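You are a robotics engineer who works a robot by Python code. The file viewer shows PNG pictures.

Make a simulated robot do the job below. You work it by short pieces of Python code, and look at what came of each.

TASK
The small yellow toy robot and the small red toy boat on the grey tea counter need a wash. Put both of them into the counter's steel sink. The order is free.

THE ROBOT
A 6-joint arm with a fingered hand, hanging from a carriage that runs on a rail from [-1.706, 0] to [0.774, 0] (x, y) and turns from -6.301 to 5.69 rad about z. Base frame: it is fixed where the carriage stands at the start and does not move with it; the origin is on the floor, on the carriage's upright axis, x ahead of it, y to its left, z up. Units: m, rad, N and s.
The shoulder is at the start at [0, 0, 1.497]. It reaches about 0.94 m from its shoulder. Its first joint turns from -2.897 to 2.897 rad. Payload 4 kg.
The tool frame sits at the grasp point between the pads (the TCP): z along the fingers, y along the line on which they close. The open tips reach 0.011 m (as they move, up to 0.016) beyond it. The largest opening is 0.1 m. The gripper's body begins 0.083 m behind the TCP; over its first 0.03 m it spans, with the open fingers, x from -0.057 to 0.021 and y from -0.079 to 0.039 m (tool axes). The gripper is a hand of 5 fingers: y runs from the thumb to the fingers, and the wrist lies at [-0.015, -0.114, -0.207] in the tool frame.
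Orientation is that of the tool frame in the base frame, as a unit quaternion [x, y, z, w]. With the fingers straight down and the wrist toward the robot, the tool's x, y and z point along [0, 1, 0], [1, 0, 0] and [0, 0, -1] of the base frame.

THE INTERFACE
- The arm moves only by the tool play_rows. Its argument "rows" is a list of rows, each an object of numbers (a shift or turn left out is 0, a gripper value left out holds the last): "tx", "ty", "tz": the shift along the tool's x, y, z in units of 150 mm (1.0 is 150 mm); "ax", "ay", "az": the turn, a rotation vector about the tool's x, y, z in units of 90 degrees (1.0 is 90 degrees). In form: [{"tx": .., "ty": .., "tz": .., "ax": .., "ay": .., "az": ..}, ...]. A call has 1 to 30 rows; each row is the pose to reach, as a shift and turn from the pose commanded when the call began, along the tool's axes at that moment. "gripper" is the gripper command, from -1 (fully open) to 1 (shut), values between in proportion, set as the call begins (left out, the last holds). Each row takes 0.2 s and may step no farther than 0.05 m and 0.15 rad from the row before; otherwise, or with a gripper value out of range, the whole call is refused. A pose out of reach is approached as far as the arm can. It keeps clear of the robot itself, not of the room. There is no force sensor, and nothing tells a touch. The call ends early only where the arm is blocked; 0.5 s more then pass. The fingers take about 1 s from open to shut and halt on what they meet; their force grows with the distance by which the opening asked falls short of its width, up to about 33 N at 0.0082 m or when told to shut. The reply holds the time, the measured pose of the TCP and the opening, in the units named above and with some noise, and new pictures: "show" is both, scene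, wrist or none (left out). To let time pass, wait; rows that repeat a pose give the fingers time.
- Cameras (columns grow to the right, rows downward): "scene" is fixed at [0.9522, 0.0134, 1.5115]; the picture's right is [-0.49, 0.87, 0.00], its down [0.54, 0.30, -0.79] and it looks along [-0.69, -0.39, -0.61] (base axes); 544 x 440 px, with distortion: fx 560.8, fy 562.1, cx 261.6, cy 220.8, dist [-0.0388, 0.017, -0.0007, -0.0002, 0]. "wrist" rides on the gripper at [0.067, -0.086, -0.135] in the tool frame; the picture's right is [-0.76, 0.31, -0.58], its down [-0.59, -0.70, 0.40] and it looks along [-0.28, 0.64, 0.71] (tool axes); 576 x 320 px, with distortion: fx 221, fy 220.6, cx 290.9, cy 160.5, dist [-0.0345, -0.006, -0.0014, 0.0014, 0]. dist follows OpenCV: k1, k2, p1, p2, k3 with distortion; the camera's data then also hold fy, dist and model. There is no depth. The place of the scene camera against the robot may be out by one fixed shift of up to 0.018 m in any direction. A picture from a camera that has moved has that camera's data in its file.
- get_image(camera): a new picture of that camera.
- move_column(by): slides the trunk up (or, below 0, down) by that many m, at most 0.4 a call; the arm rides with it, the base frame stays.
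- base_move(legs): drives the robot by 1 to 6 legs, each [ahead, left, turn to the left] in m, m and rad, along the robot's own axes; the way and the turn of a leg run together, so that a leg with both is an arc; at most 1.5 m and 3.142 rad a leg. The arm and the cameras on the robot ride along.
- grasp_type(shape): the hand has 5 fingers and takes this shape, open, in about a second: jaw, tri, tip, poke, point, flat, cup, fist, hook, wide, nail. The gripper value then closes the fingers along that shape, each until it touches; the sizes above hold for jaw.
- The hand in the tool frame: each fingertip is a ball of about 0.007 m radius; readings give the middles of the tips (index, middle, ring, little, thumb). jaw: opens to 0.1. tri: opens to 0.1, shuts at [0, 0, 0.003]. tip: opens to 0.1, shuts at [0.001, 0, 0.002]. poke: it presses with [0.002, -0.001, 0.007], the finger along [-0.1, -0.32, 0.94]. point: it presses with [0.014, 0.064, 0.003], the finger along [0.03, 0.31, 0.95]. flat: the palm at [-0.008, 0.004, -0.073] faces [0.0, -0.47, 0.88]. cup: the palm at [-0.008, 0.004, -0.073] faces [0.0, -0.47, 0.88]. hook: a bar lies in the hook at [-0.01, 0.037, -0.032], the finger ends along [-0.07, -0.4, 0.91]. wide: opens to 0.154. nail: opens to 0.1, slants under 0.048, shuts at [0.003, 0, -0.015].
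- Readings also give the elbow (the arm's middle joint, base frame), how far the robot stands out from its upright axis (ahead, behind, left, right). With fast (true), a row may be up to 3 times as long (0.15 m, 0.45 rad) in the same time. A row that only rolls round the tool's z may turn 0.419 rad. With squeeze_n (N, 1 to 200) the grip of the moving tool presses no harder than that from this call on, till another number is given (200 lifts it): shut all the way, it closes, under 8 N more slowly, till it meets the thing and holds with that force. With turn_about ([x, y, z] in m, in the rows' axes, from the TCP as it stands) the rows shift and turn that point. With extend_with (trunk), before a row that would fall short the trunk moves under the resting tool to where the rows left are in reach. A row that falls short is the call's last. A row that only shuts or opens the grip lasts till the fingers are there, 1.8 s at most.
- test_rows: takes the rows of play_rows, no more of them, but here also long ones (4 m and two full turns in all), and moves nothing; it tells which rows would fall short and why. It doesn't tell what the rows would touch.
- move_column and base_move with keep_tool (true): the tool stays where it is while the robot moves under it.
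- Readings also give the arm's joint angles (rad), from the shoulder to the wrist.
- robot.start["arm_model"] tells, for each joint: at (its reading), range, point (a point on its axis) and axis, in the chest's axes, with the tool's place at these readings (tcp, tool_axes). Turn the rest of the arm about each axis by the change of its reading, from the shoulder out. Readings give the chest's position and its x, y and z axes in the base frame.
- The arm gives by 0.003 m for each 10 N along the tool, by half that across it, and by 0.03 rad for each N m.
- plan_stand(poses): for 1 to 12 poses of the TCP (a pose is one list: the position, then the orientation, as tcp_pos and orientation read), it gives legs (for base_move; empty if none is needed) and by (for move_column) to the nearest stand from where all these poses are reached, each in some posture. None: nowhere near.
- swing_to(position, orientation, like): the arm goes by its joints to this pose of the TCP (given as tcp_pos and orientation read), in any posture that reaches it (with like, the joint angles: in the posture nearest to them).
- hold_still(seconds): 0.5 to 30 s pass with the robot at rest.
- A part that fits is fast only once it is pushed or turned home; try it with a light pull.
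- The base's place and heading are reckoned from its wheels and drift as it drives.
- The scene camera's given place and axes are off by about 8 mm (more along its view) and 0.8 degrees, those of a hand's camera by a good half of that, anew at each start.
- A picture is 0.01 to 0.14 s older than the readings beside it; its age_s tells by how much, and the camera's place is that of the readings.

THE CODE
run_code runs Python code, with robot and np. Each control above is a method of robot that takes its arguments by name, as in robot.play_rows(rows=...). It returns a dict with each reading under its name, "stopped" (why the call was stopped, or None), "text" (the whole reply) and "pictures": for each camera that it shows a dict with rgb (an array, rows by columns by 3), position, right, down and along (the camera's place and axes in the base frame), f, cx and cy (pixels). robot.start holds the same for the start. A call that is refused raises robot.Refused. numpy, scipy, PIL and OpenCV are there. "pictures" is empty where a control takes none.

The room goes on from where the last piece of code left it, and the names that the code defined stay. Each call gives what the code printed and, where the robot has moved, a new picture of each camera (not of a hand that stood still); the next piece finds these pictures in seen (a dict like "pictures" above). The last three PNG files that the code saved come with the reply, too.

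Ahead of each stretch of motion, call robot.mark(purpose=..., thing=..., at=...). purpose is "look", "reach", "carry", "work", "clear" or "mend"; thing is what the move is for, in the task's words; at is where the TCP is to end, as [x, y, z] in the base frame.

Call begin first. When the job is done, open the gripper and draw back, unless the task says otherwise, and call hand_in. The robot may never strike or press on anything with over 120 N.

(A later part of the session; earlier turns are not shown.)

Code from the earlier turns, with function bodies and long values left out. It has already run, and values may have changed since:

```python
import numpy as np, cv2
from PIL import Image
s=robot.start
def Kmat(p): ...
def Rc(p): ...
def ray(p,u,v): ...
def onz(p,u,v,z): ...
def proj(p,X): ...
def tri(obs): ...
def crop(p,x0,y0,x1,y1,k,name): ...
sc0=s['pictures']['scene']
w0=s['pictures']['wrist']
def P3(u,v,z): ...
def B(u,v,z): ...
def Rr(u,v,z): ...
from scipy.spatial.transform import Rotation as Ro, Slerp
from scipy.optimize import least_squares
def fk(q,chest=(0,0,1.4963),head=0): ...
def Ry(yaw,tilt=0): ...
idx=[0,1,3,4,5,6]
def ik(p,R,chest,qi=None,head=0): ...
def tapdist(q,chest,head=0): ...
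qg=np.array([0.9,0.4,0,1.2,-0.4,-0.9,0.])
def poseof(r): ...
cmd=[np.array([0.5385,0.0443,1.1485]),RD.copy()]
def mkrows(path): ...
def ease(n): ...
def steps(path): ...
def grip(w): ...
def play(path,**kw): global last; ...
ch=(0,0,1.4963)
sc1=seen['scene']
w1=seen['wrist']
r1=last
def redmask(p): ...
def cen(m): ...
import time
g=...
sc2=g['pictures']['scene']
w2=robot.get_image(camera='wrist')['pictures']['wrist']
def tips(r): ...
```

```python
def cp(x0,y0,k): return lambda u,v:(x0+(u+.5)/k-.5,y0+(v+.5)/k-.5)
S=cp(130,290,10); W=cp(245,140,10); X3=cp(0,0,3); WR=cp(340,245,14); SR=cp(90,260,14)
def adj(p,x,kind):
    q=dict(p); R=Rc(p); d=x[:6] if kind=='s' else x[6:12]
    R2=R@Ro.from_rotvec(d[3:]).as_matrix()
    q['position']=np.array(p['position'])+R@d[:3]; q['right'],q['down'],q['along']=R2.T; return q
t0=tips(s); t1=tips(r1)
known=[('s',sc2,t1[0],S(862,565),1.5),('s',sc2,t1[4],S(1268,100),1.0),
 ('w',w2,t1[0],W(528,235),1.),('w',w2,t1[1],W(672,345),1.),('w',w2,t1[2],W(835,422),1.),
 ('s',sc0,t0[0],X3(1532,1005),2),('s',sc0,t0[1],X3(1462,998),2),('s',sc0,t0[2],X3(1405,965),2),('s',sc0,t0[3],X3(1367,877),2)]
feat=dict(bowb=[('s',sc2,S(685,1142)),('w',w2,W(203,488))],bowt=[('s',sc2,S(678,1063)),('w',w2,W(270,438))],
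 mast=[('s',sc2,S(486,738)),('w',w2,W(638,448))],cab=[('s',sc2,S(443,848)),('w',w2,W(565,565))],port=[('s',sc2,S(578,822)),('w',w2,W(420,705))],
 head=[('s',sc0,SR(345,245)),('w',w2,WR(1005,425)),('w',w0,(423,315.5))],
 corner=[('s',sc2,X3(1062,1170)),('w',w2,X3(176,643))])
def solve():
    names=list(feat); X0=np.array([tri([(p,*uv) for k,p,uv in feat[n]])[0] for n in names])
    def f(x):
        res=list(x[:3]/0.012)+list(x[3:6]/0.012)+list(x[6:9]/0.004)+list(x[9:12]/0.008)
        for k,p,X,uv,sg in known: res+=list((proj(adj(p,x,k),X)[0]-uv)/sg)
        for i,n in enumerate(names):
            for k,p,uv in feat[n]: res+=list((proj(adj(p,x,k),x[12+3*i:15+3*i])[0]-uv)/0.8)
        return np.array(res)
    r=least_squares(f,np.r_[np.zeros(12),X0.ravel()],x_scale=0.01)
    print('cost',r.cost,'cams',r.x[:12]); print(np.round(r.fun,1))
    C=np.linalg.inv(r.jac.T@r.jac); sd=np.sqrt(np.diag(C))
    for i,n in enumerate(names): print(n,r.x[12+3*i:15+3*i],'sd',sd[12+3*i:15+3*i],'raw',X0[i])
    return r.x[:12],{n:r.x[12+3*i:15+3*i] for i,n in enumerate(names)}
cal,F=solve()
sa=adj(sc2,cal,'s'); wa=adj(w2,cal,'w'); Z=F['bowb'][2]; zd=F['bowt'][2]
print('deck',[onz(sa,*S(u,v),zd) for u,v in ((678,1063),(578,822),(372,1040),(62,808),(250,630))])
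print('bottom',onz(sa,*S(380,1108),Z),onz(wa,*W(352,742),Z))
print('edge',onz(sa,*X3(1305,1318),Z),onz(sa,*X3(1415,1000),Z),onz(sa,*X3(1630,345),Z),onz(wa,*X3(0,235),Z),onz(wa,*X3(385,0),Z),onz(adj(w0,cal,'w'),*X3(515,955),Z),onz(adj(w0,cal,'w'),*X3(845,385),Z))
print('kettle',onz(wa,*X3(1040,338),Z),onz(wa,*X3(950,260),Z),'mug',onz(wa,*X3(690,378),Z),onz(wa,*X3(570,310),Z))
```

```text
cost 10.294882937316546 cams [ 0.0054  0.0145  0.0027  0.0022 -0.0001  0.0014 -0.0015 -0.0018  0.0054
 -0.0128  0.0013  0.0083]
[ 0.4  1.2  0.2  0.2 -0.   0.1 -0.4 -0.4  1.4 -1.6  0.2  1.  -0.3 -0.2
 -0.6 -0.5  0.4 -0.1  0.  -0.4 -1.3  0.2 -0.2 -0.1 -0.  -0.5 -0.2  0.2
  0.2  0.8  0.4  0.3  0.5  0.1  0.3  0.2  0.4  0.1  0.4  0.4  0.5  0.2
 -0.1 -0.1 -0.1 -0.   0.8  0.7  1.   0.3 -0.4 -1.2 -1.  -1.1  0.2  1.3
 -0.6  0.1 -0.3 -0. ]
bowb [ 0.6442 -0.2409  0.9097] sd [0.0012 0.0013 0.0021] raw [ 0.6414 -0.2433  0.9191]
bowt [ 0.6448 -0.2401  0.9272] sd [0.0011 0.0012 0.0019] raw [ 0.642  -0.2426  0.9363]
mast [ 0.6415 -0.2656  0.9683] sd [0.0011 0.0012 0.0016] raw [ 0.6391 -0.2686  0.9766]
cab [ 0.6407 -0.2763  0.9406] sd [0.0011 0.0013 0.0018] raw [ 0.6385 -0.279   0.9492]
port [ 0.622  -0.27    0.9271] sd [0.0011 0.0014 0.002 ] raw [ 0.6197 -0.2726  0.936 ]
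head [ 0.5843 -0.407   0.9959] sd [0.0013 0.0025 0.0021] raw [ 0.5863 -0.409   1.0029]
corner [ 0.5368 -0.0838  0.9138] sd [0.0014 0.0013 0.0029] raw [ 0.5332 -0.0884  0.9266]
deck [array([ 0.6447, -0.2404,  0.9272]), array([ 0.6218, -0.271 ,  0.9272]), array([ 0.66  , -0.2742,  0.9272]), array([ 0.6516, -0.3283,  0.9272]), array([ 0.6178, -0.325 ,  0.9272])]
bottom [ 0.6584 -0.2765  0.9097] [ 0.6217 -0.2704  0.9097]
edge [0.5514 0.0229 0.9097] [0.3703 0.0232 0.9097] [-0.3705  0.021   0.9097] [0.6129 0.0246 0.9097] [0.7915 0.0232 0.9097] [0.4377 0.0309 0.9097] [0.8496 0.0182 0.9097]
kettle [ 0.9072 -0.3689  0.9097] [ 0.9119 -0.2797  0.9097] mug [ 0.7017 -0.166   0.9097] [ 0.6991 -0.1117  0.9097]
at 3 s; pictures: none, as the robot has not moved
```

```python
def bez(Ps,u):
    P=[np.array(p,float) for p in Ps]
    while len(P)>1: P=[(1-u)*a+u*b for a,b in zip(P[:-1],P[1:])]
    return P[0]
def curve(Ps,R1,n,ru=(0,1)):
    us=np.linspace(0,1,400); C=np.array([bez([cmd[0]]+list(Ps),u) for u in us]); L=np.r_[0,np.cumsum(np.linalg.norm(np.diff(C,axis=0),axis=1))]; L/=L[-1]
    sl=Slerp([0,1],Ro.from_matrix([cmd[1],R1])); out=[]
    for e in ease(n):
        p=np.array([np.interp(e,L,C[:,k]) for k in range(3)]); w=np.clip((e-ru[0])/(ru[1]-ru[0]),0,1); w=w*w*(3-2*w)
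        out.append((p,sl(w).as_matrix()))
    return out
def check(path,ch,q,head=0):
    for p,R in path:
        q,e=ik(p,R,ch,q,head); print(p,'yaw %.0f'%np.degrees(np.arctan2(R[1,1],R[0,1])),'e %.4f'%e,np.round(q[idx],2),'tap %.3f'%tapdist(q,ch,head))
    print(steps(path)); print(robot.test_rows(rows=mkrows(path))['text'])
G=np.array([0.6385,-0.288,0.9215])
path=curve([[G[0],G[1],1.015],[G[0],G[1],1.0],[G[0],G[1],0.98],G],Ry(-6.6),9)
check(path,ch,np.array(r1['joint angles']))
```

```text
[ 0.589  -0.2291  1.0105] yaw -7 e 0.0000 [ 0.53  0.49  1.29 -0.58 -1.11  0.19] tap 0.167
[ 0.5988 -0.2408  1.0109] yaw -7 e 0.0000 [ 0.54  0.54  1.22 -0.56 -1.09  0.16] tap 0.165
[ 0.6116 -0.2561  1.0103] yaw -7 e 0.0000 [ 0.55  0.59  1.12 -0.53 -1.05  0.12] tap 0.161
[ 0.6262 -0.2734  1.0058] yaw -7 e 0.0000 [ 0.56  0.66  0.98 -0.48 -0.99  0.06] tap 0.159
[ 0.6365 -0.2856  0.9889] yaw -7 e 0.0000 [ 0.56  0.73  0.81 -0.42 -0.9  -0.02] tap 0.159
[ 0.6383 -0.2878  0.966 ] yaw -7 e 0.0000 [ 0.55  0.76  0.68 -0.37 -0.8  -0.08] tap 0.160
[ 0.6385 -0.288   0.946 ] yaw -7 e 0.0000 [ 0.55  0.8   0.54 -0.34 -0.71 -0.13] tap 0.162
[ 0.6385 -0.288   0.9308] yaw -7 e 0.0000 [ 0.55  0.85  0.38 -0.31 -0.61 -0.17] tap 0.164
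[ 0.6385 -0.288   0.9215] yaw -7 e 0.0019 [ 0.54  0.92  0.21 -0.29 -0.51 -0.21] tap 0.167
(np.float64(0.02327828285439264), 0.0015770285471775824)
would fall short: row 9 (row 9: the arm is stretched; short by 0.003 m and 0.0 rad; another posture of the arm reaches the last pose; with extend_with the robot looks for a place from which the rows are in reach)
fingertips at the last pose, as now bent (base frame): [[0.679, -0.287, 0.918], [0.677, -0.304, 0.918], [0.676, -0.32, 0.921], [0.674, -0.336, 0.937], [0.596, -0.284, 0.919]]
at 3 s; pictures: scene, wrist
```

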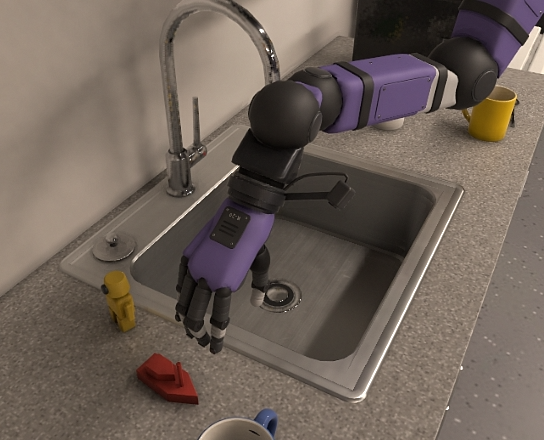

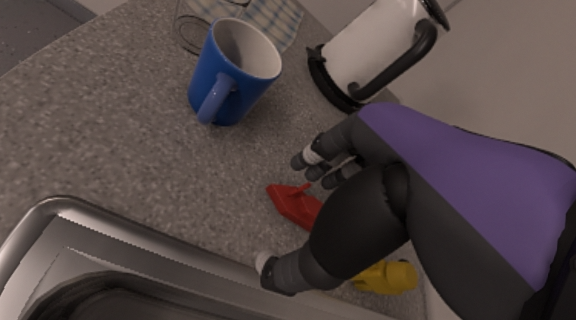

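```python
wpts=[X3(*a) for a in ((690,53),(637,80),(640,130),(690,195),(760,233),(815,238),(845,195),(820,125),(760,72))]
spts=[X3(*a) for a in ((597,1316),(640,1273),(700,1253),(760,1262),(815,1305))]
for z in (0.99,1.0,1.01,1.02):
    P=np.array([onz(wa,*a,z) for a in wpts]+[onz(sa,*a,z) for a in spts])[:,:2]
    r=least_squares(lambda c:np.linalg.norm(P-c[:2],axis=1)-c[2],[.72,-.14,.04]); print(z,r.x,np.sqrt(2*r.cost/len(P)))
for cx in (0.056,):
    c2=(cx,0,1.4963); q=qg
    for p,y in ((G,-6.6),([G[0],G[1],1.0],-6.6),([.5,-.28,1.0],-25),([.39,-.28,.97],-45),([.37,-.28,.75],-45)):
        q,e=ik(np.array(p),Ry(y),c2,q); print(p,round(e,4),np.round(q[idx],2),tapdist(q,c2))
Z=0.91
for n,(u,v) in dict(bowl_near=(700,985),bowl_near2=(500,885),bowl_far=(1050,500),bowl_back=(600,605),bowl_front=(1190,840),tap=(540,565)).items(): print(n,onz(sa,*X3(u,v),Z+.002))
for z in (0.70,0.72,0.74,0.76): print(z,'drain',onz(sa,*X3(833,887),z),'floor back',onz(sa,*X3(680,780),z),'floor far',onz(sa,*X3(1000,700),z))
for z in (1.09,1.1,1.11,1.12): print('spout',z,onz(sa,*X3(823,335),z))
```

```text
0.99 [ 0.7406 -0.1392  0.0502] 0.009858362056476423
1.0 [ 0.7313 -0.1378  0.0439] 0.004014018755816043
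1.01 [ 0.7209 -0.1372  0.0382] 0.0024704653479687123
1.02 [ 0.7091 -0.1379  0.0334] 0.007675143394536992
[ 0.6385 -0.288   0.9215] 0.0 [ 0.61  0.58  0.86 -0.43 -0.81 -0.09] 0.16637538314715986
[np.float64(0.6385), np.float64(-0.288), 1.0] 0.0 [ 0.64  0.57  1.12 -0.62 -1.03  0.12] 0.15722666338452065
[0.5, -0.28, 1.0] 0.0 [ 0.73  0.18  1.73 -0.57 -1.24  0.3 ] 0.1266267348467522
[0.39, -0.28, 0.97] 0.0 [ 0.66 -0.11  1.96  0.2  -1.2  -0.09] 0.12780791277662398
[0.37, -0.28, 0.75] 0.0 [ 0.75 -0.04  1.2   0.03 -0.51  0.02] 0.20810836027823448
bowl_near [ 0.5222 -0.2662  0.912 ]
bowl_near2 [ 0.5152 -0.3849  0.912 ]
bowl_far [ 0.0577 -0.2831  0.912 ]
bowl_back [ 0.2975 -0.4737  0.912 ]
bowl_front [ 0.3211 -0.1007  0.912 ]
tap [ 0.2805 -0.5299  0.912 ]
0.7 drain [ 0.2499 -0.3377  0.7   ] floor back [ 0.2089 -0.4827  0.7   ] floor far [ 0.0147 -0.3196  0.7   ]
0.72 drain [ 0.2675 -0.3287  0.72  ] floor back [ 0.2276 -0.4701  0.72  ] floor far [ 0.0382 -0.311   0.72  ]
0.74 drain [ 0.2852 -0.3197  0.74  ] floor back [ 0.2463 -0.4575  0.74  ] floor far [ 0.0618 -0.3025  0.74  ]
0.76 drain [ 0.3029 -0.3107  0.76  ] floor back [ 0.265  -0.4448  0.76  ] floor far [ 0.0854 -0.2939  0.76  ]
spout 1.09 [ 0.236  -0.3581  1.09  ]
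spout 1.1 [ 0.2536 -0.3488  1.1   ]
spout 1.11 [ 0.2713 -0.3395  1.11  ]
spout 1.12 [ 0.2889 -0.3302  1.12  ]
at 3 s; pictures: none, as the robot has not moved
```

```python
robot.mark(purpose='reach',thing='small red toy boat',at=[0.6385,-0.288,0.923])
r2=robot.base_move(legs=[[0.056,0,0]]); print(r2['text'])
```

```text
t: 4.2
tcp_pos: [0.6399, -0.2229, 1.0113]
orientation: [0.748, 0.664, -0.001, 0.002]
grip_width: 0.068
shape: jaw
fingertips: [[0.006, 0.0413, 0.0038], [-0.0108, 0.0415, 0.004], [-0.0266, 0.0417, 0.0009], [-0.0431, 0.0418, -0.0152], [0.0, -0.0423, 0.003]]
joint angles: [0.527, 0.469, 0.0, 1.33, -0.579, -1.126, 0.201]
elbow: [0.2301, -0.1038, 1.1826]
trunk travel left (down, up): [-0.451, 0.149]
robot x, y, heading: [0.0539, 0.0014, 0.002]
stands out: [0.65, 0.097, 0.097, 0.287]
chest position: [0.0581, 0.0009, 1.4976]
chest axes: [[1.0, 0.0, 0.0], [0.0, 1.0, 0.0], [0.0, 0.0, 1.0]]
at 4 s; pictures: scene, wrist
```

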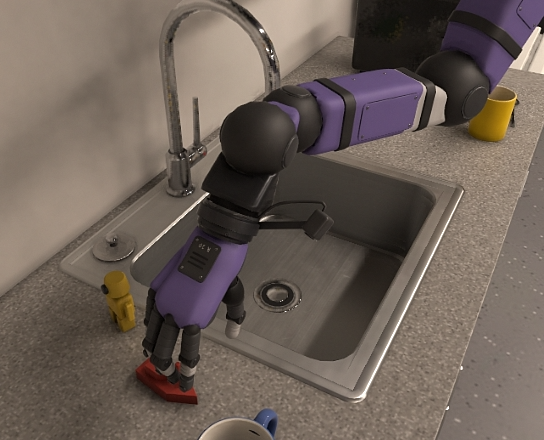

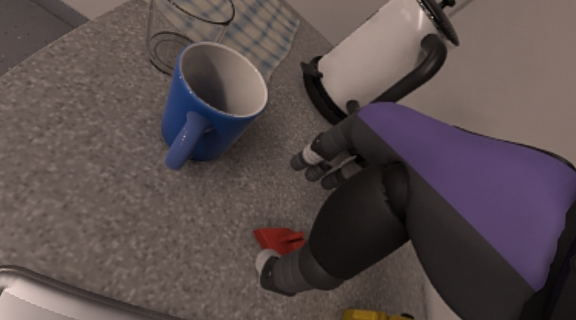

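```python
sc3=seen['scene']; w3=seen['wrist']
crop(w3,235,200,325,290,10,'wb.png')
print((proj(adj(w3,cal,'w'),[F['bowb'],F['bowt'],F['mast']])-[235,200]+.5)*10)
crop(sc3,130,290,280,410,10,'b.png'); print((proj(adj(sc3,cal,'s'),tips(r2))-[130,290]+.5)*10)
ch=(0.057,0,1.4975)
cmd[0]=np.array([0.6398,-0.2230,1.0118])
G=np.array([0.6390,-0.2885,0.9235])
path=curve([[G[0],G[1],1.012],[G[0],G[1],0.995],[G[0],G[1],0.98],G],Ry(-6.6),8)
check(path,ch,np.array(r2['joint angles']))
```

```text
[[180.1737 302.7917]
 [248.9121 267.7694]
 [663.4026 324.4225]]
[[ 570.4766  941.9442]
 [ 450.6899  865.5326]
 [ 337.5432  776.1781]
 [ 207.8237  606.435 ]
 [1022.1362  415.9756]]
[ 0.6397 -0.2324  1.0117] yaw -7 e 0.0000 [ 0.55  0.48  1.31 -0.6  -1.12  0.21] tap 0.191
[ 0.6395 -0.248   1.0107] yaw -7 e 0.0000 [ 0.58  0.51  1.27 -0.62 -1.1   0.2 ] tap 0.181
[ 0.6393 -0.2679  1.0064] yaw -7 e 0.0000 [ 0.61  0.54  1.2  -0.62 -1.07  0.16] tap 0.169
[ 0.639  -0.2846  0.9916] yaw -7 e 0.0000 [ 0.63  0.56  1.12 -0.59 -1.01  0.1 ] tap 0.161
[ 0.639  -0.2882  0.969 ] yaw -7 e 0.0000 [ 0.63  0.56  1.04 -0.53 -0.95  0.03] tap 0.162
[ 0.639  -0.2885  0.9485] yaw -7 e 0.0000 [ 0.62  0.57  0.97 -0.48 -0.89 -0.03] tap 0.164
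[ 0.639  -0.2885  0.9329] yaw -7 e 0.0000 [ 0.62  0.58  0.9  -0.45 -0.84 -0.07] tap 0.165
[ 0.639  -0.2885  0.9235] yaw -7 e 0.0000 [ 0.62  0.58  0.86 -0.43 -0.81 -0.09] tap 0.166
(np.float64(0.02292435798918891), 0.0016942205291546584)
every row is in reach
fingertips at the last pose, as now bent (base frame): [[0.681, -0.287, 0.92], [0.679, -0.304, 0.92], [0.678, -0.32, 0.923], [0.676, -0.336, 0.939], [0.598, -0.284, 0.921]]
at 4 s; pictures: scene, wrist, wb.png, b.png
```

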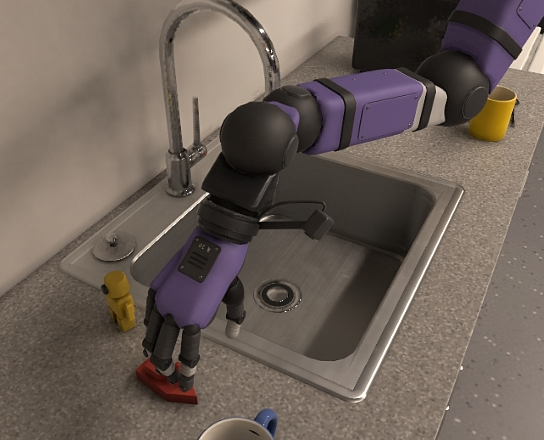

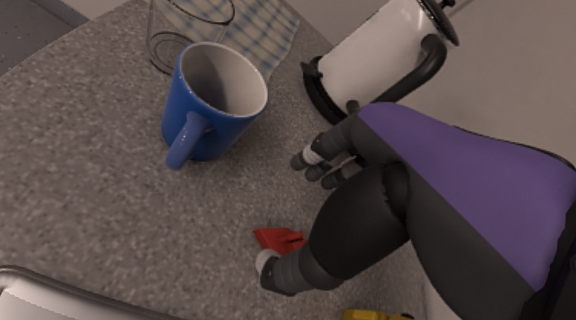

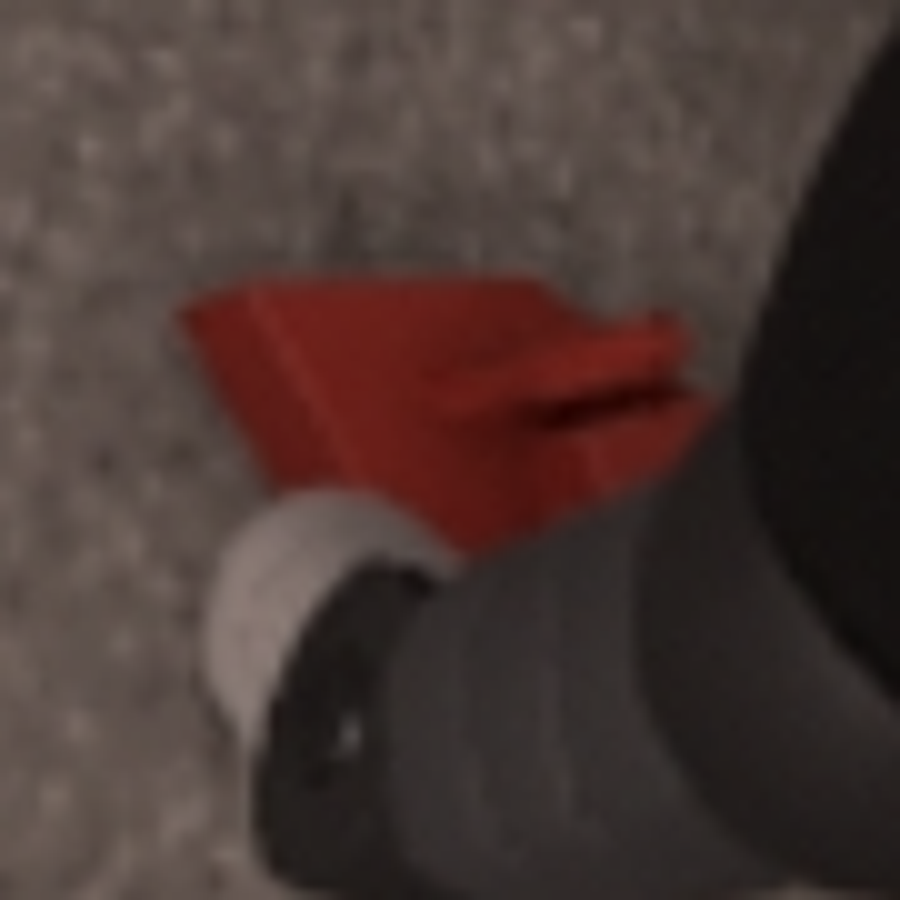

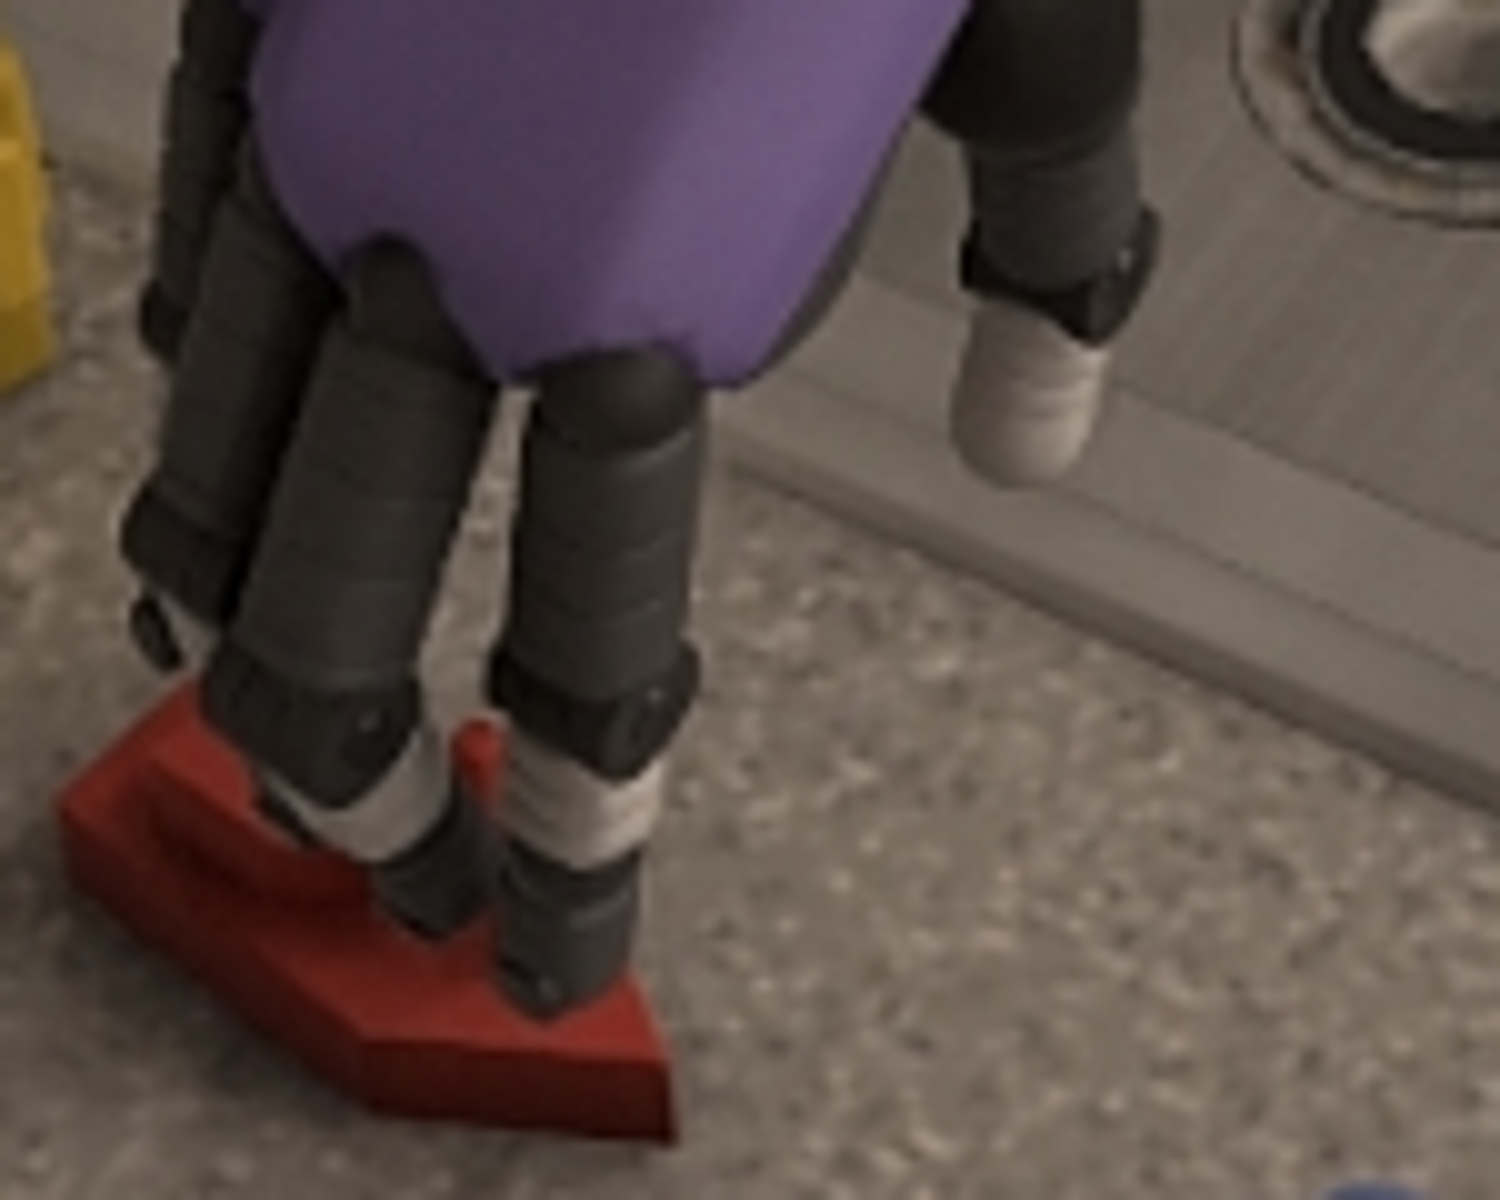

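```python
robot.mark(purpose='reach',thing='small red toy boat',at=G.tolist())
r3=play(path,show='both')
sc4=r3['pictures']['scene']; w4=r3['pictures']['wrist']
crop(sc4,110,310,240,425,10,'b.png'); crop(w4,210,130,370,300,7,'wb.png')
print((proj(adj(w4,cal,'w'),[F['bowb'],F['bowt'],F['mast'],F['port']])-[210,130]+.5)*7)
```

```text
t: 6.3
tcp_pos: [0.6389, -0.2883, 0.9231]
orientation: [0.746, 0.666, -0.001, 0.001]
grip_width: 0.068
shape: jaw
fingertips: [[0.006, 0.0413, 0.0038], [-0.0108, 0.0415, 0.004], [-0.0266, 0.0417, 0.0009], [-0.0431, 0.0418, -0.0152], [0.0, -0.0423, 0.003]]
joint angles: [0.616, 0.583, 0.0, 0.859, -0.435, -0.81, -0.093]
elbow: [0.25, -0.1345, 1.209]
joints allow a turn about the tool's z of: [1.222, -0.349]
trunk travel left (down, up): [-0.451, 0.149]
robot x, y, heading: [0.054, 0.0014, 0.002]
stands out: [0.649, 0.099, 0.099, 0.353]
chest position: [0.0583, 0.0009, 1.4976]
chest axes: [[1.0, 0.0, 0.0], [0.0, 1.0, 0.0], [0.0, 0.0, 1.0]]
err [-0.0001  0.0002 -0.0004] [-0.0028  0.0002  0.002 ]
[[162.6738 313.9566]
 [226.716  242.0763]
 [693.262  234.9506]
 [418.2396 584.9775]]
at 6 s; pictures: scene, wrist, b.png, wb.png
```

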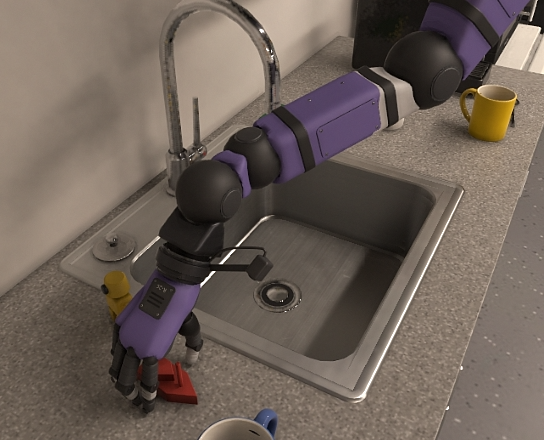

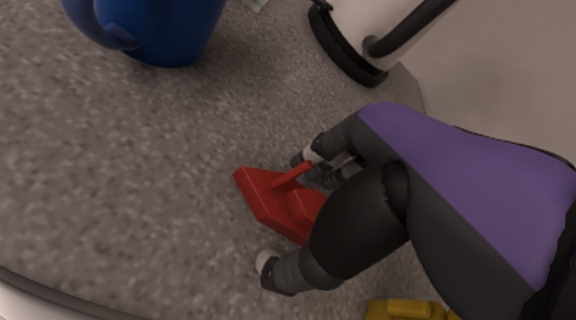

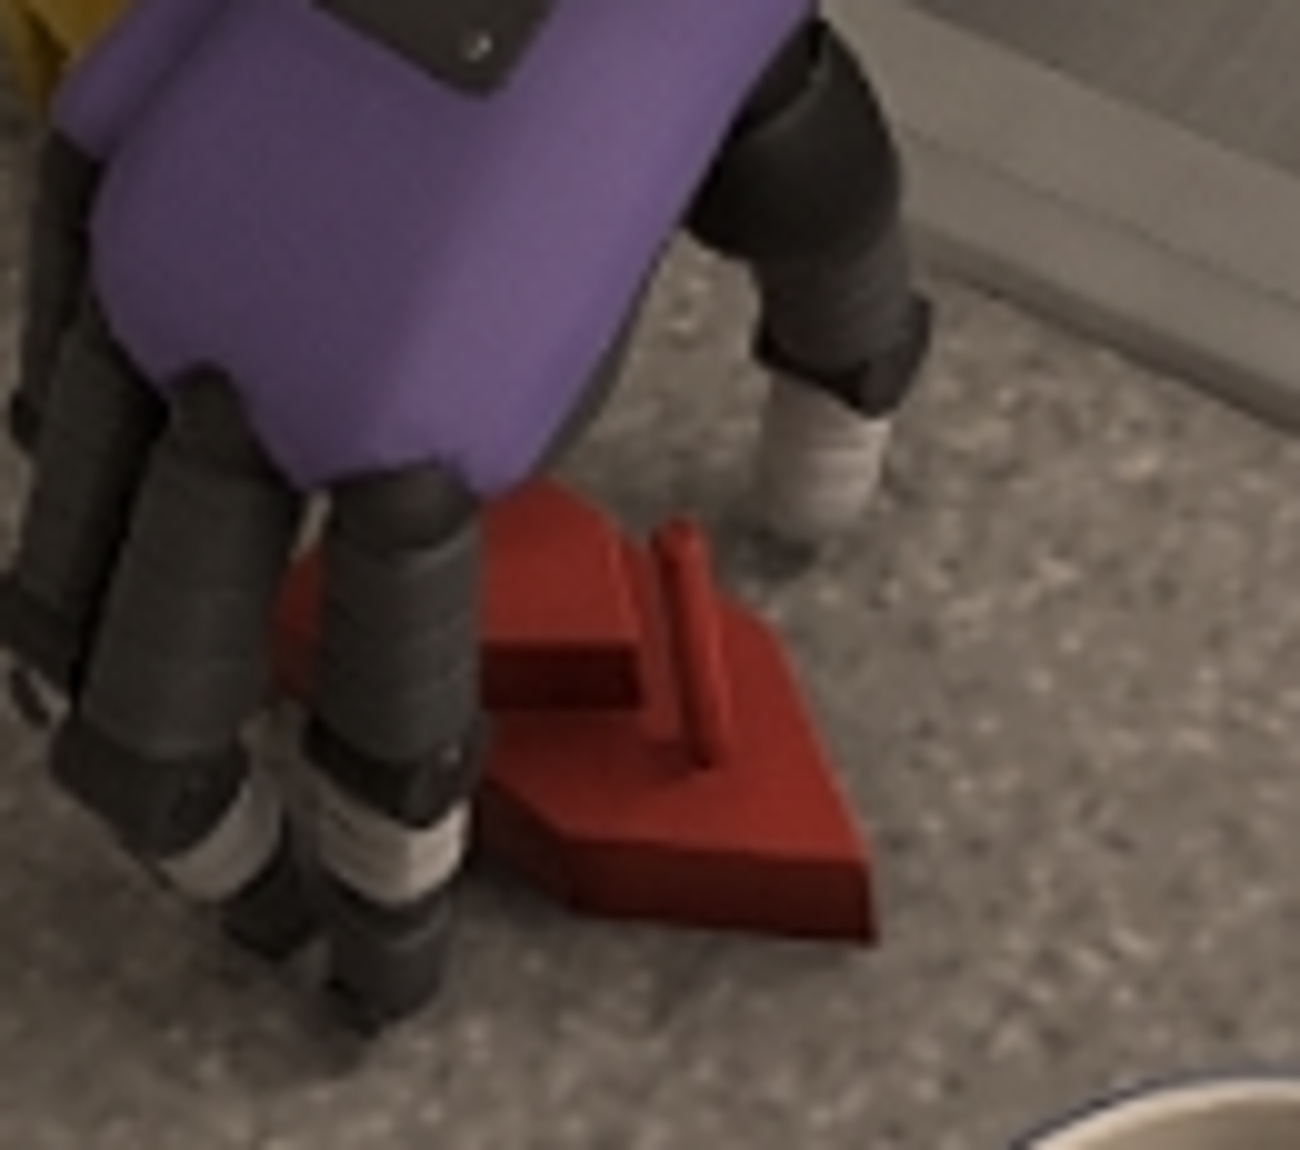

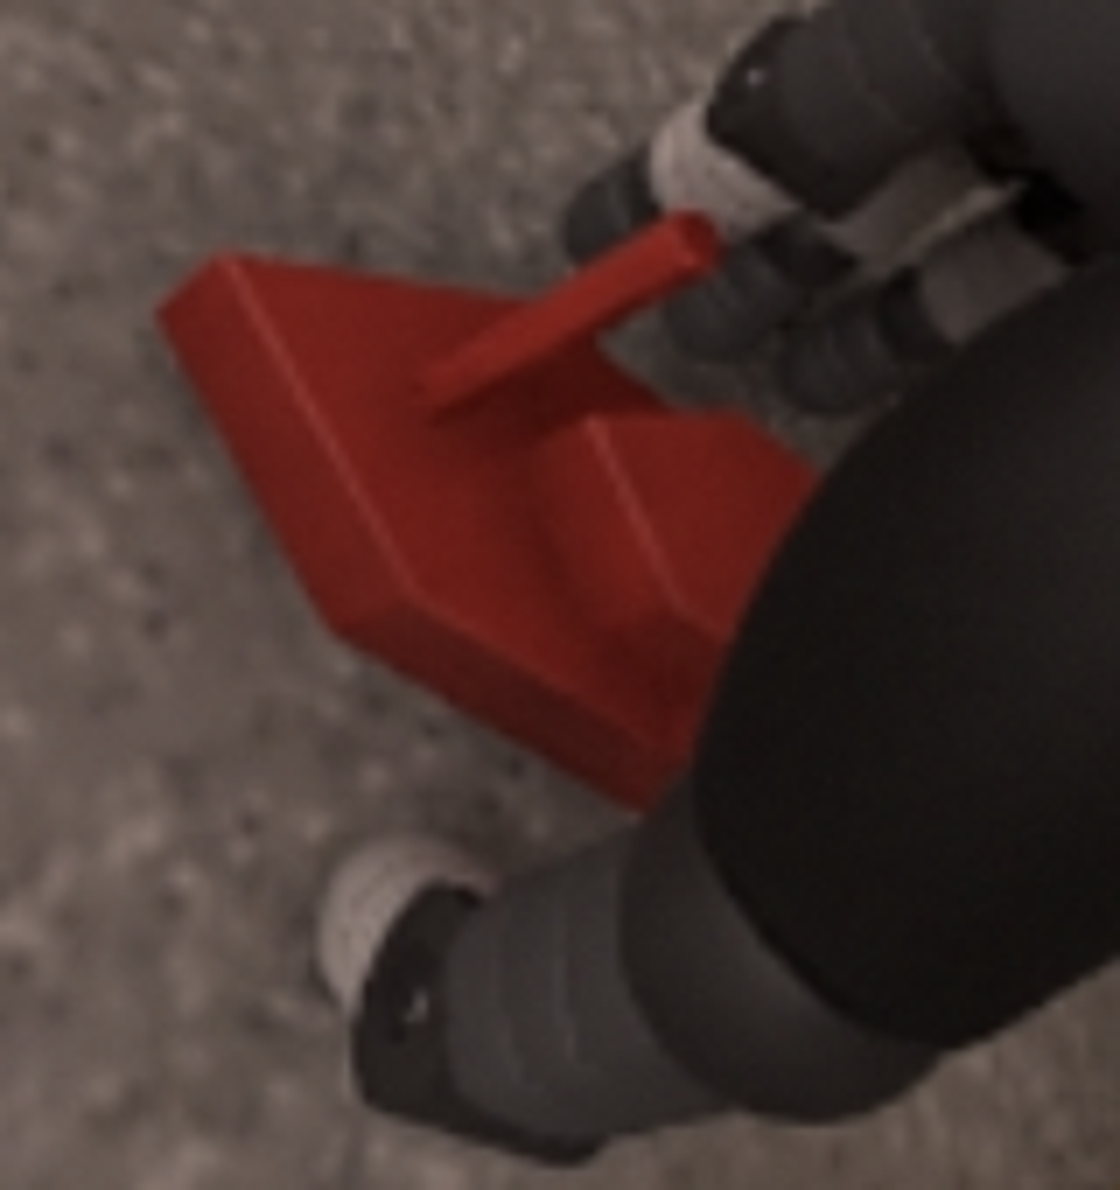

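```python
r4=play([(cmd[0].copy(),cmd[1].copy())],gripper=1,squeeze_n=12,show='both')
sc5=r4['pictures']['scene']; w5=r4['pictures']['wrist']
crop(sc5,110,310,240,425,10,'b.png'); crop(w5,210,130,370,300,7,'wb.png')
```

```text
t: 8.8
tcp_pos: [0.639, -0.2885, 0.9234]
orientation: [0.746, 0.666, -0.001, 0.001]
grip_width: 0.0281
shape: jaw
fingertips: [[0.0046, 0.02, 0.0038], [-0.011, 0.0184, 0.0036], [-0.0282, 0.0158, 0.001], [-0.0424, 0.0133, -0.0125], [0.0013, -0.0284, 0.0021]]
joint angles: [0.616, 0.583, 0.0, 0.86, -0.435, -0.812, -0.093]
elbow: [0.25, -0.1345, 1.209]
joints allow a turn about the tool's z of: [1.222, -0.349]
trunk travel left (down, up): [-0.451, 0.149]
robot x, y, heading: [0.054, 0.0014, 0.002]
stands out: [0.635, 0.099, 0.099, 0.353]
chest position: [0.0583, 0.0009, 1.4976]
chest axes: [[1.0, 0.0, 0.0], [0.0, 1.0, 0.0], [0.0, 0.0, 1.0]]
err [ 0.      0.     -0.0001] [-0.0028  0.0002  0.002 ]
at 9 s; pictures: scene, wrist, b.png, wb.png
```

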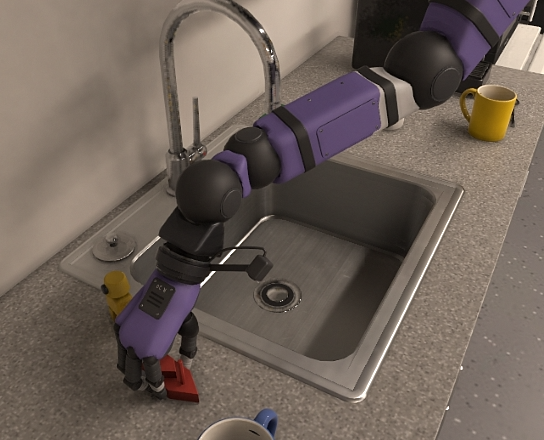

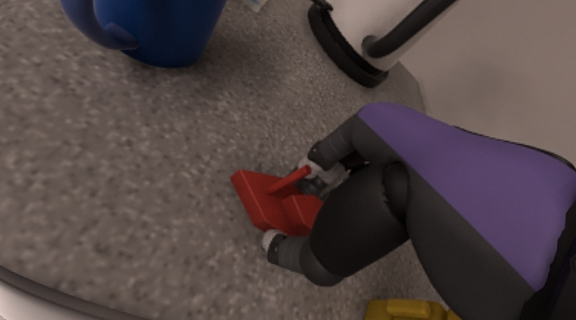

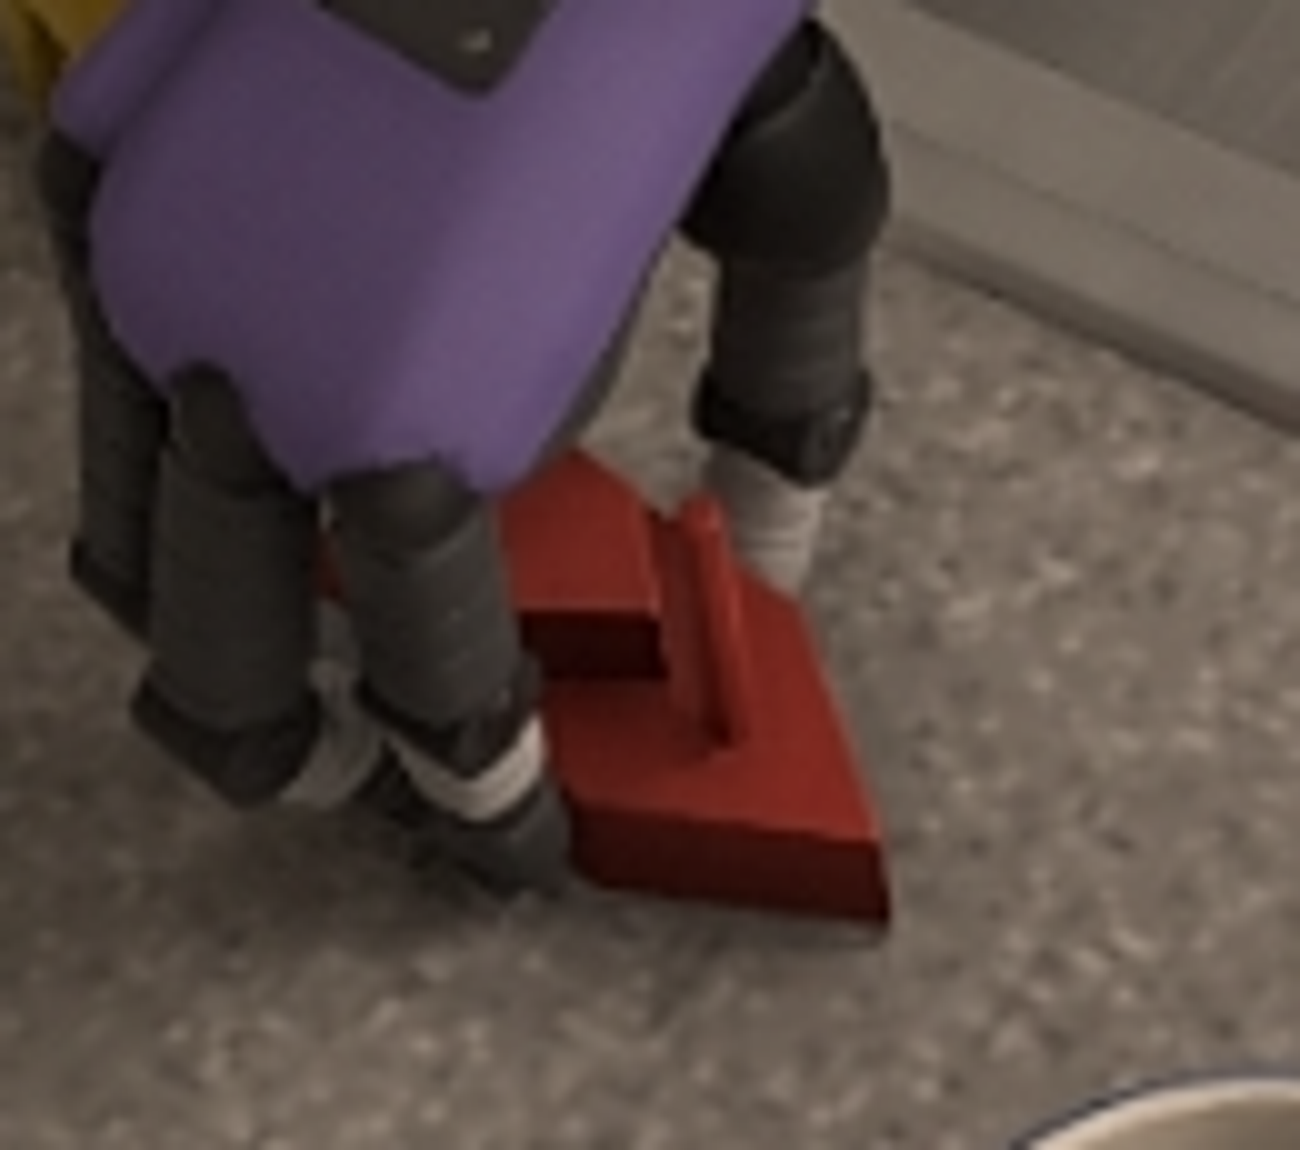

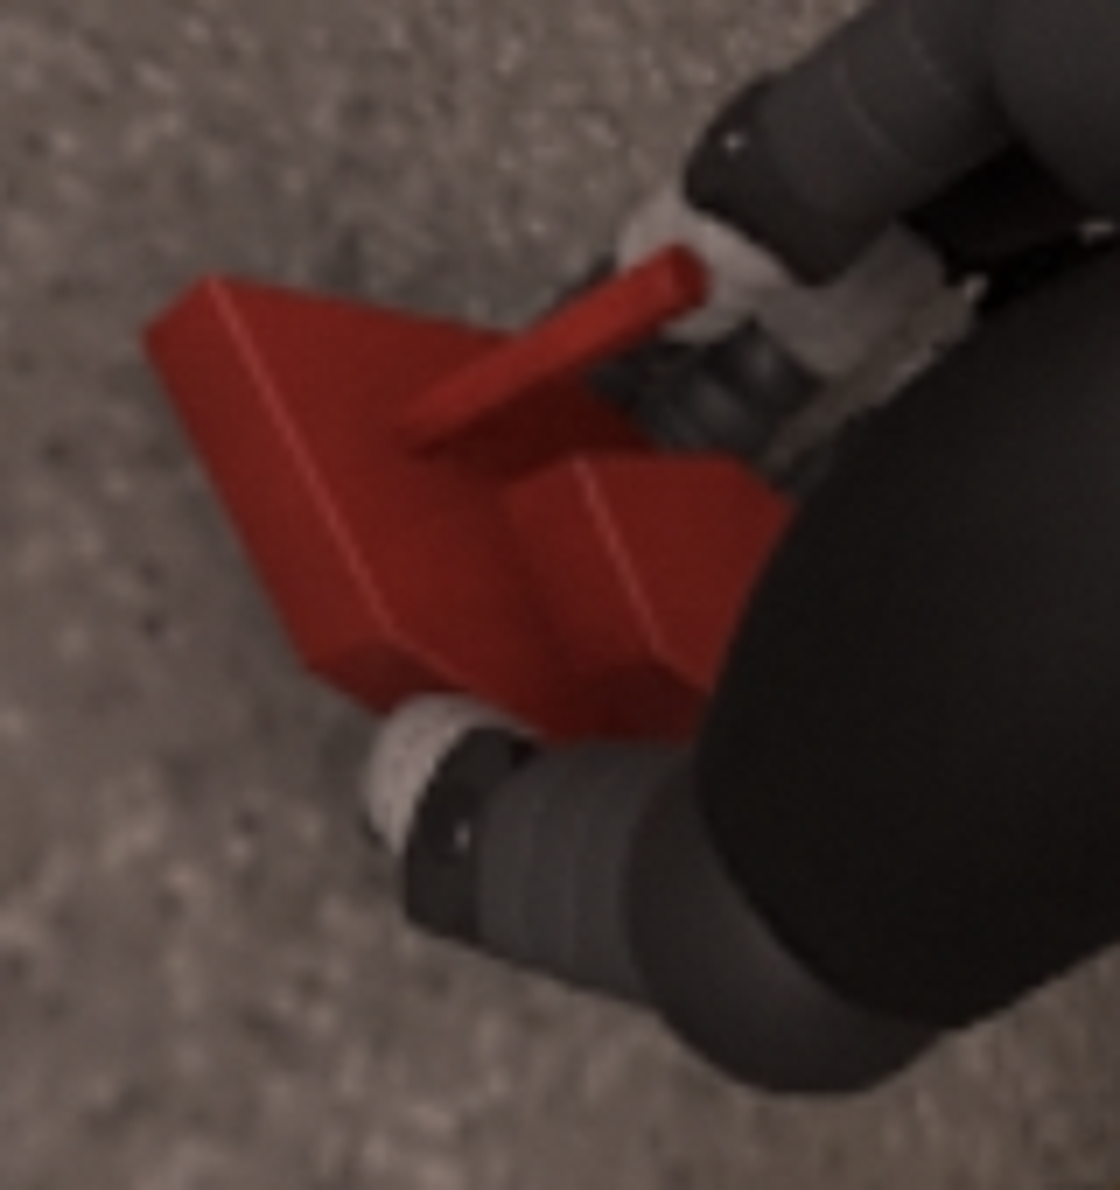

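```python
PB=np.array([0.385,-0.275,0.79])
path=curve([[0.639,-0.2885,1.03],[0.52,-0.27,1.0],[0.385,-0.275,1.05],[0.385,-0.275,0.95],PB],Ry(-50),17,ru=(0.08,0.75))
check(path,ch,np.array(r4['joint angles']))
```

```text
[ 0.6383 -0.2884  0.9356] yaw -7 e 0.0000 [ 0.62  0.57  0.92 -0.46 -0.85 -0.06] tap 0.165
[ 0.6345 -0.2879  0.9523] yaw -7 e 0.0000 [ 0.63  0.55  1.   -0.5  -0.91 -0.01] tap 0.161
[ 0.6235 -0.2865  0.9712] yaw -7 e 0.0000 [ 0.65  0.52  1.12 -0.58 -0.98  0.06] tap 0.155
[ 0.6032 -0.2843  0.9876] yaw -9 e 0.0000 [ 0.67  0.46  1.27 -0.66 -1.06  0.16] tap 0.146
[ 0.5754 -0.2817  0.999 ] yaw -12 e 0.0000 [ 0.7   0.39  1.43 -0.71 -1.13  0.26] tap 0.136
[ 0.543  -0.2793  1.0056] yaw -18 e 0.0000 [ 0.72  0.3   1.58 -0.7  -1.19  0.33] tap 0.128
[ 0.5075 -0.2773  1.0073] yaw -25 e 0.0000 [ 0.72  0.19  1.73 -0.57 -1.25  0.31] tap 0.131
[ 0.471  -0.2758  1.0027] yaw -33 e 0.0000 [ 0.68  0.08  1.85 -0.23 -1.28  0.13] tap 0.155
[ 0.4365 -0.275   0.9884] yaw -40 e 0.0000 [ 0.61 -0.01  1.91  0.16 -1.25 -0.09] tap 0.153
[ 0.4105 -0.2748  0.9626] yaw -46 e 0.0000 [ 0.58 -0.08  1.9   0.34 -1.17 -0.14] tap 0.144
[ 0.396  -0.2748  0.9302] yaw -49 e 0.0000 [ 0.58 -0.11  1.84  0.35 -1.07 -0.09] tap 0.144
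[ 0.3893 -0.2749  0.8977] yaw -50 e 0.0000 [ 0.6  -0.13  1.75  0.29 -0.98 -0.03] tap 0.150
[ 0.3865 -0.275   0.8677] yaw -50 e 0.0000 [ 0.62 -0.13  1.66  0.24 -0.89  0.02] tap 0.159
[ 0.3854 -0.275   0.8413] yaw -50 e 0.0000 [ 0.63 -0.12  1.57  0.21 -0.81  0.04] tap 0.169
[ 0.3851 -0.275   0.8193] yaw -50 e 0.0000 [ 0.63 -0.1   1.48  0.2  -0.74  0.06] tap 0.178
[ 0.385  -0.275   0.8021] yaw -50 e 0.0000 [ 0.64 -0.09  1.41  0.18 -0.69  0.07] tap 0.187
[ 0.385 -0.275  0.79 ] yaw -50 e 0.0000 [ 0.64 -0.07  1.36  0.18 -0.65  0.08] tap 0.194
(np.float64(0.03726132048938262), 0.13422608946261802)
every row is in reach
fingertips at the last pose, as now bent (base frame): [[0.402, -0.288, 0.786], [0.389, -0.297, 0.786], [0.375, -0.307, 0.789], [0.362, -0.313, 0.802], [0.368, -0.254, 0.787]]
at 9 s; pictures: scene, wrist
```

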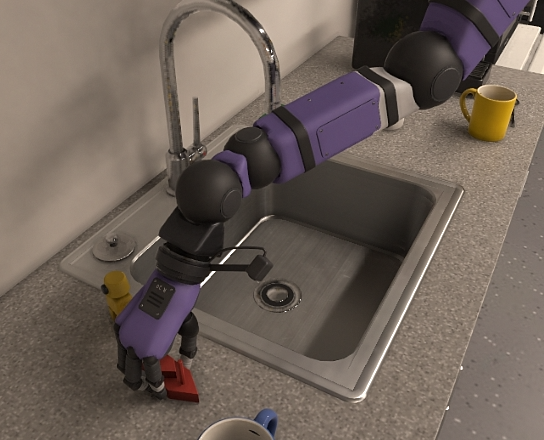

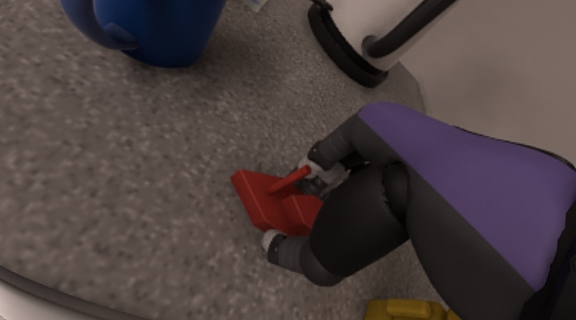

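```python
robot.mark(purpose='carry',thing='small red toy boat',at=[0.385,-0.275,0.756])
r5=play(path,show='both')
sc6=r5['pictures']['scene']; w6=r5['pictures']['wrist']
crop(sc6,170,220,370,380,7,'b.png'); Image.fromarray(np.clip(w6['rgb']*1.6,0,255).astype(np.uint8)).resize((1728,960),Image.LANCZOS).save('wrist.png')
for z in (0.72,0.73,0.74,0.75,0.76):
    D=onz(sa,*X3(833,887),z); print(z,D,proj(adj(w6,cal,'w'),D)*3+1)
```

```text
t: 12.7
tcp_pos: [0.3856, -0.2762, 0.7901]
orientation: [0.939, 0.345, 0.002, 0.002]
grip_width: 0.0256
shape: jaw
fingertips: [[0.0049, 0.0182, 0.0037], [-0.011, 0.0184, 0.0036], [-0.0276, 0.0166, 0.0007], [-0.0424, 0.0133, -0.0125], [-0.0011, -0.0281, 0.0027]]
joint angles: [0.648, -0.072, 0.0, 1.353, 0.162, -0.635, 0.079]
elbow: [0.0645, -0.0074, 1.1248]
joints allow a turn about the tool's z of: [1.571, -1.571]
trunk travel left (down, up): [-0.451, 0.149]
robot x, y, heading: [0.054, 0.0014, 0.002]
stands out: [0.369, 0.099, 0.099, 0.337]
chest position: [0.0582, 0.0009, 1.4976]
chest axes: [[1.0, 0.0, 0.0], [0.0, 1.0, 0.0], [0.0, 0.0, 1.0]]
err [ 0.0006 -0.0012  0.0001] [-0.0024 -0.0051  0.0061]
0.72 [ 0.2675 -0.3287  0.72  ] [[996.0155 933.4476]]
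0.73 [ 0.2764 -0.3242  0.73  ] [[998.1621 918.5831]]
0.74 [ 0.2852 -0.3197  0.74  ] [[1000.4803  902.4454]]
0.75 [ 0.294  -0.3152  0.75  ] [[1002.9913  884.869 ]]
0.76 [ 0.3029 -0.3107  0.76  ] [[1005.7199  865.6591]]
at 13 s; pictures: scene, wrist, b.png, wrist.png
```

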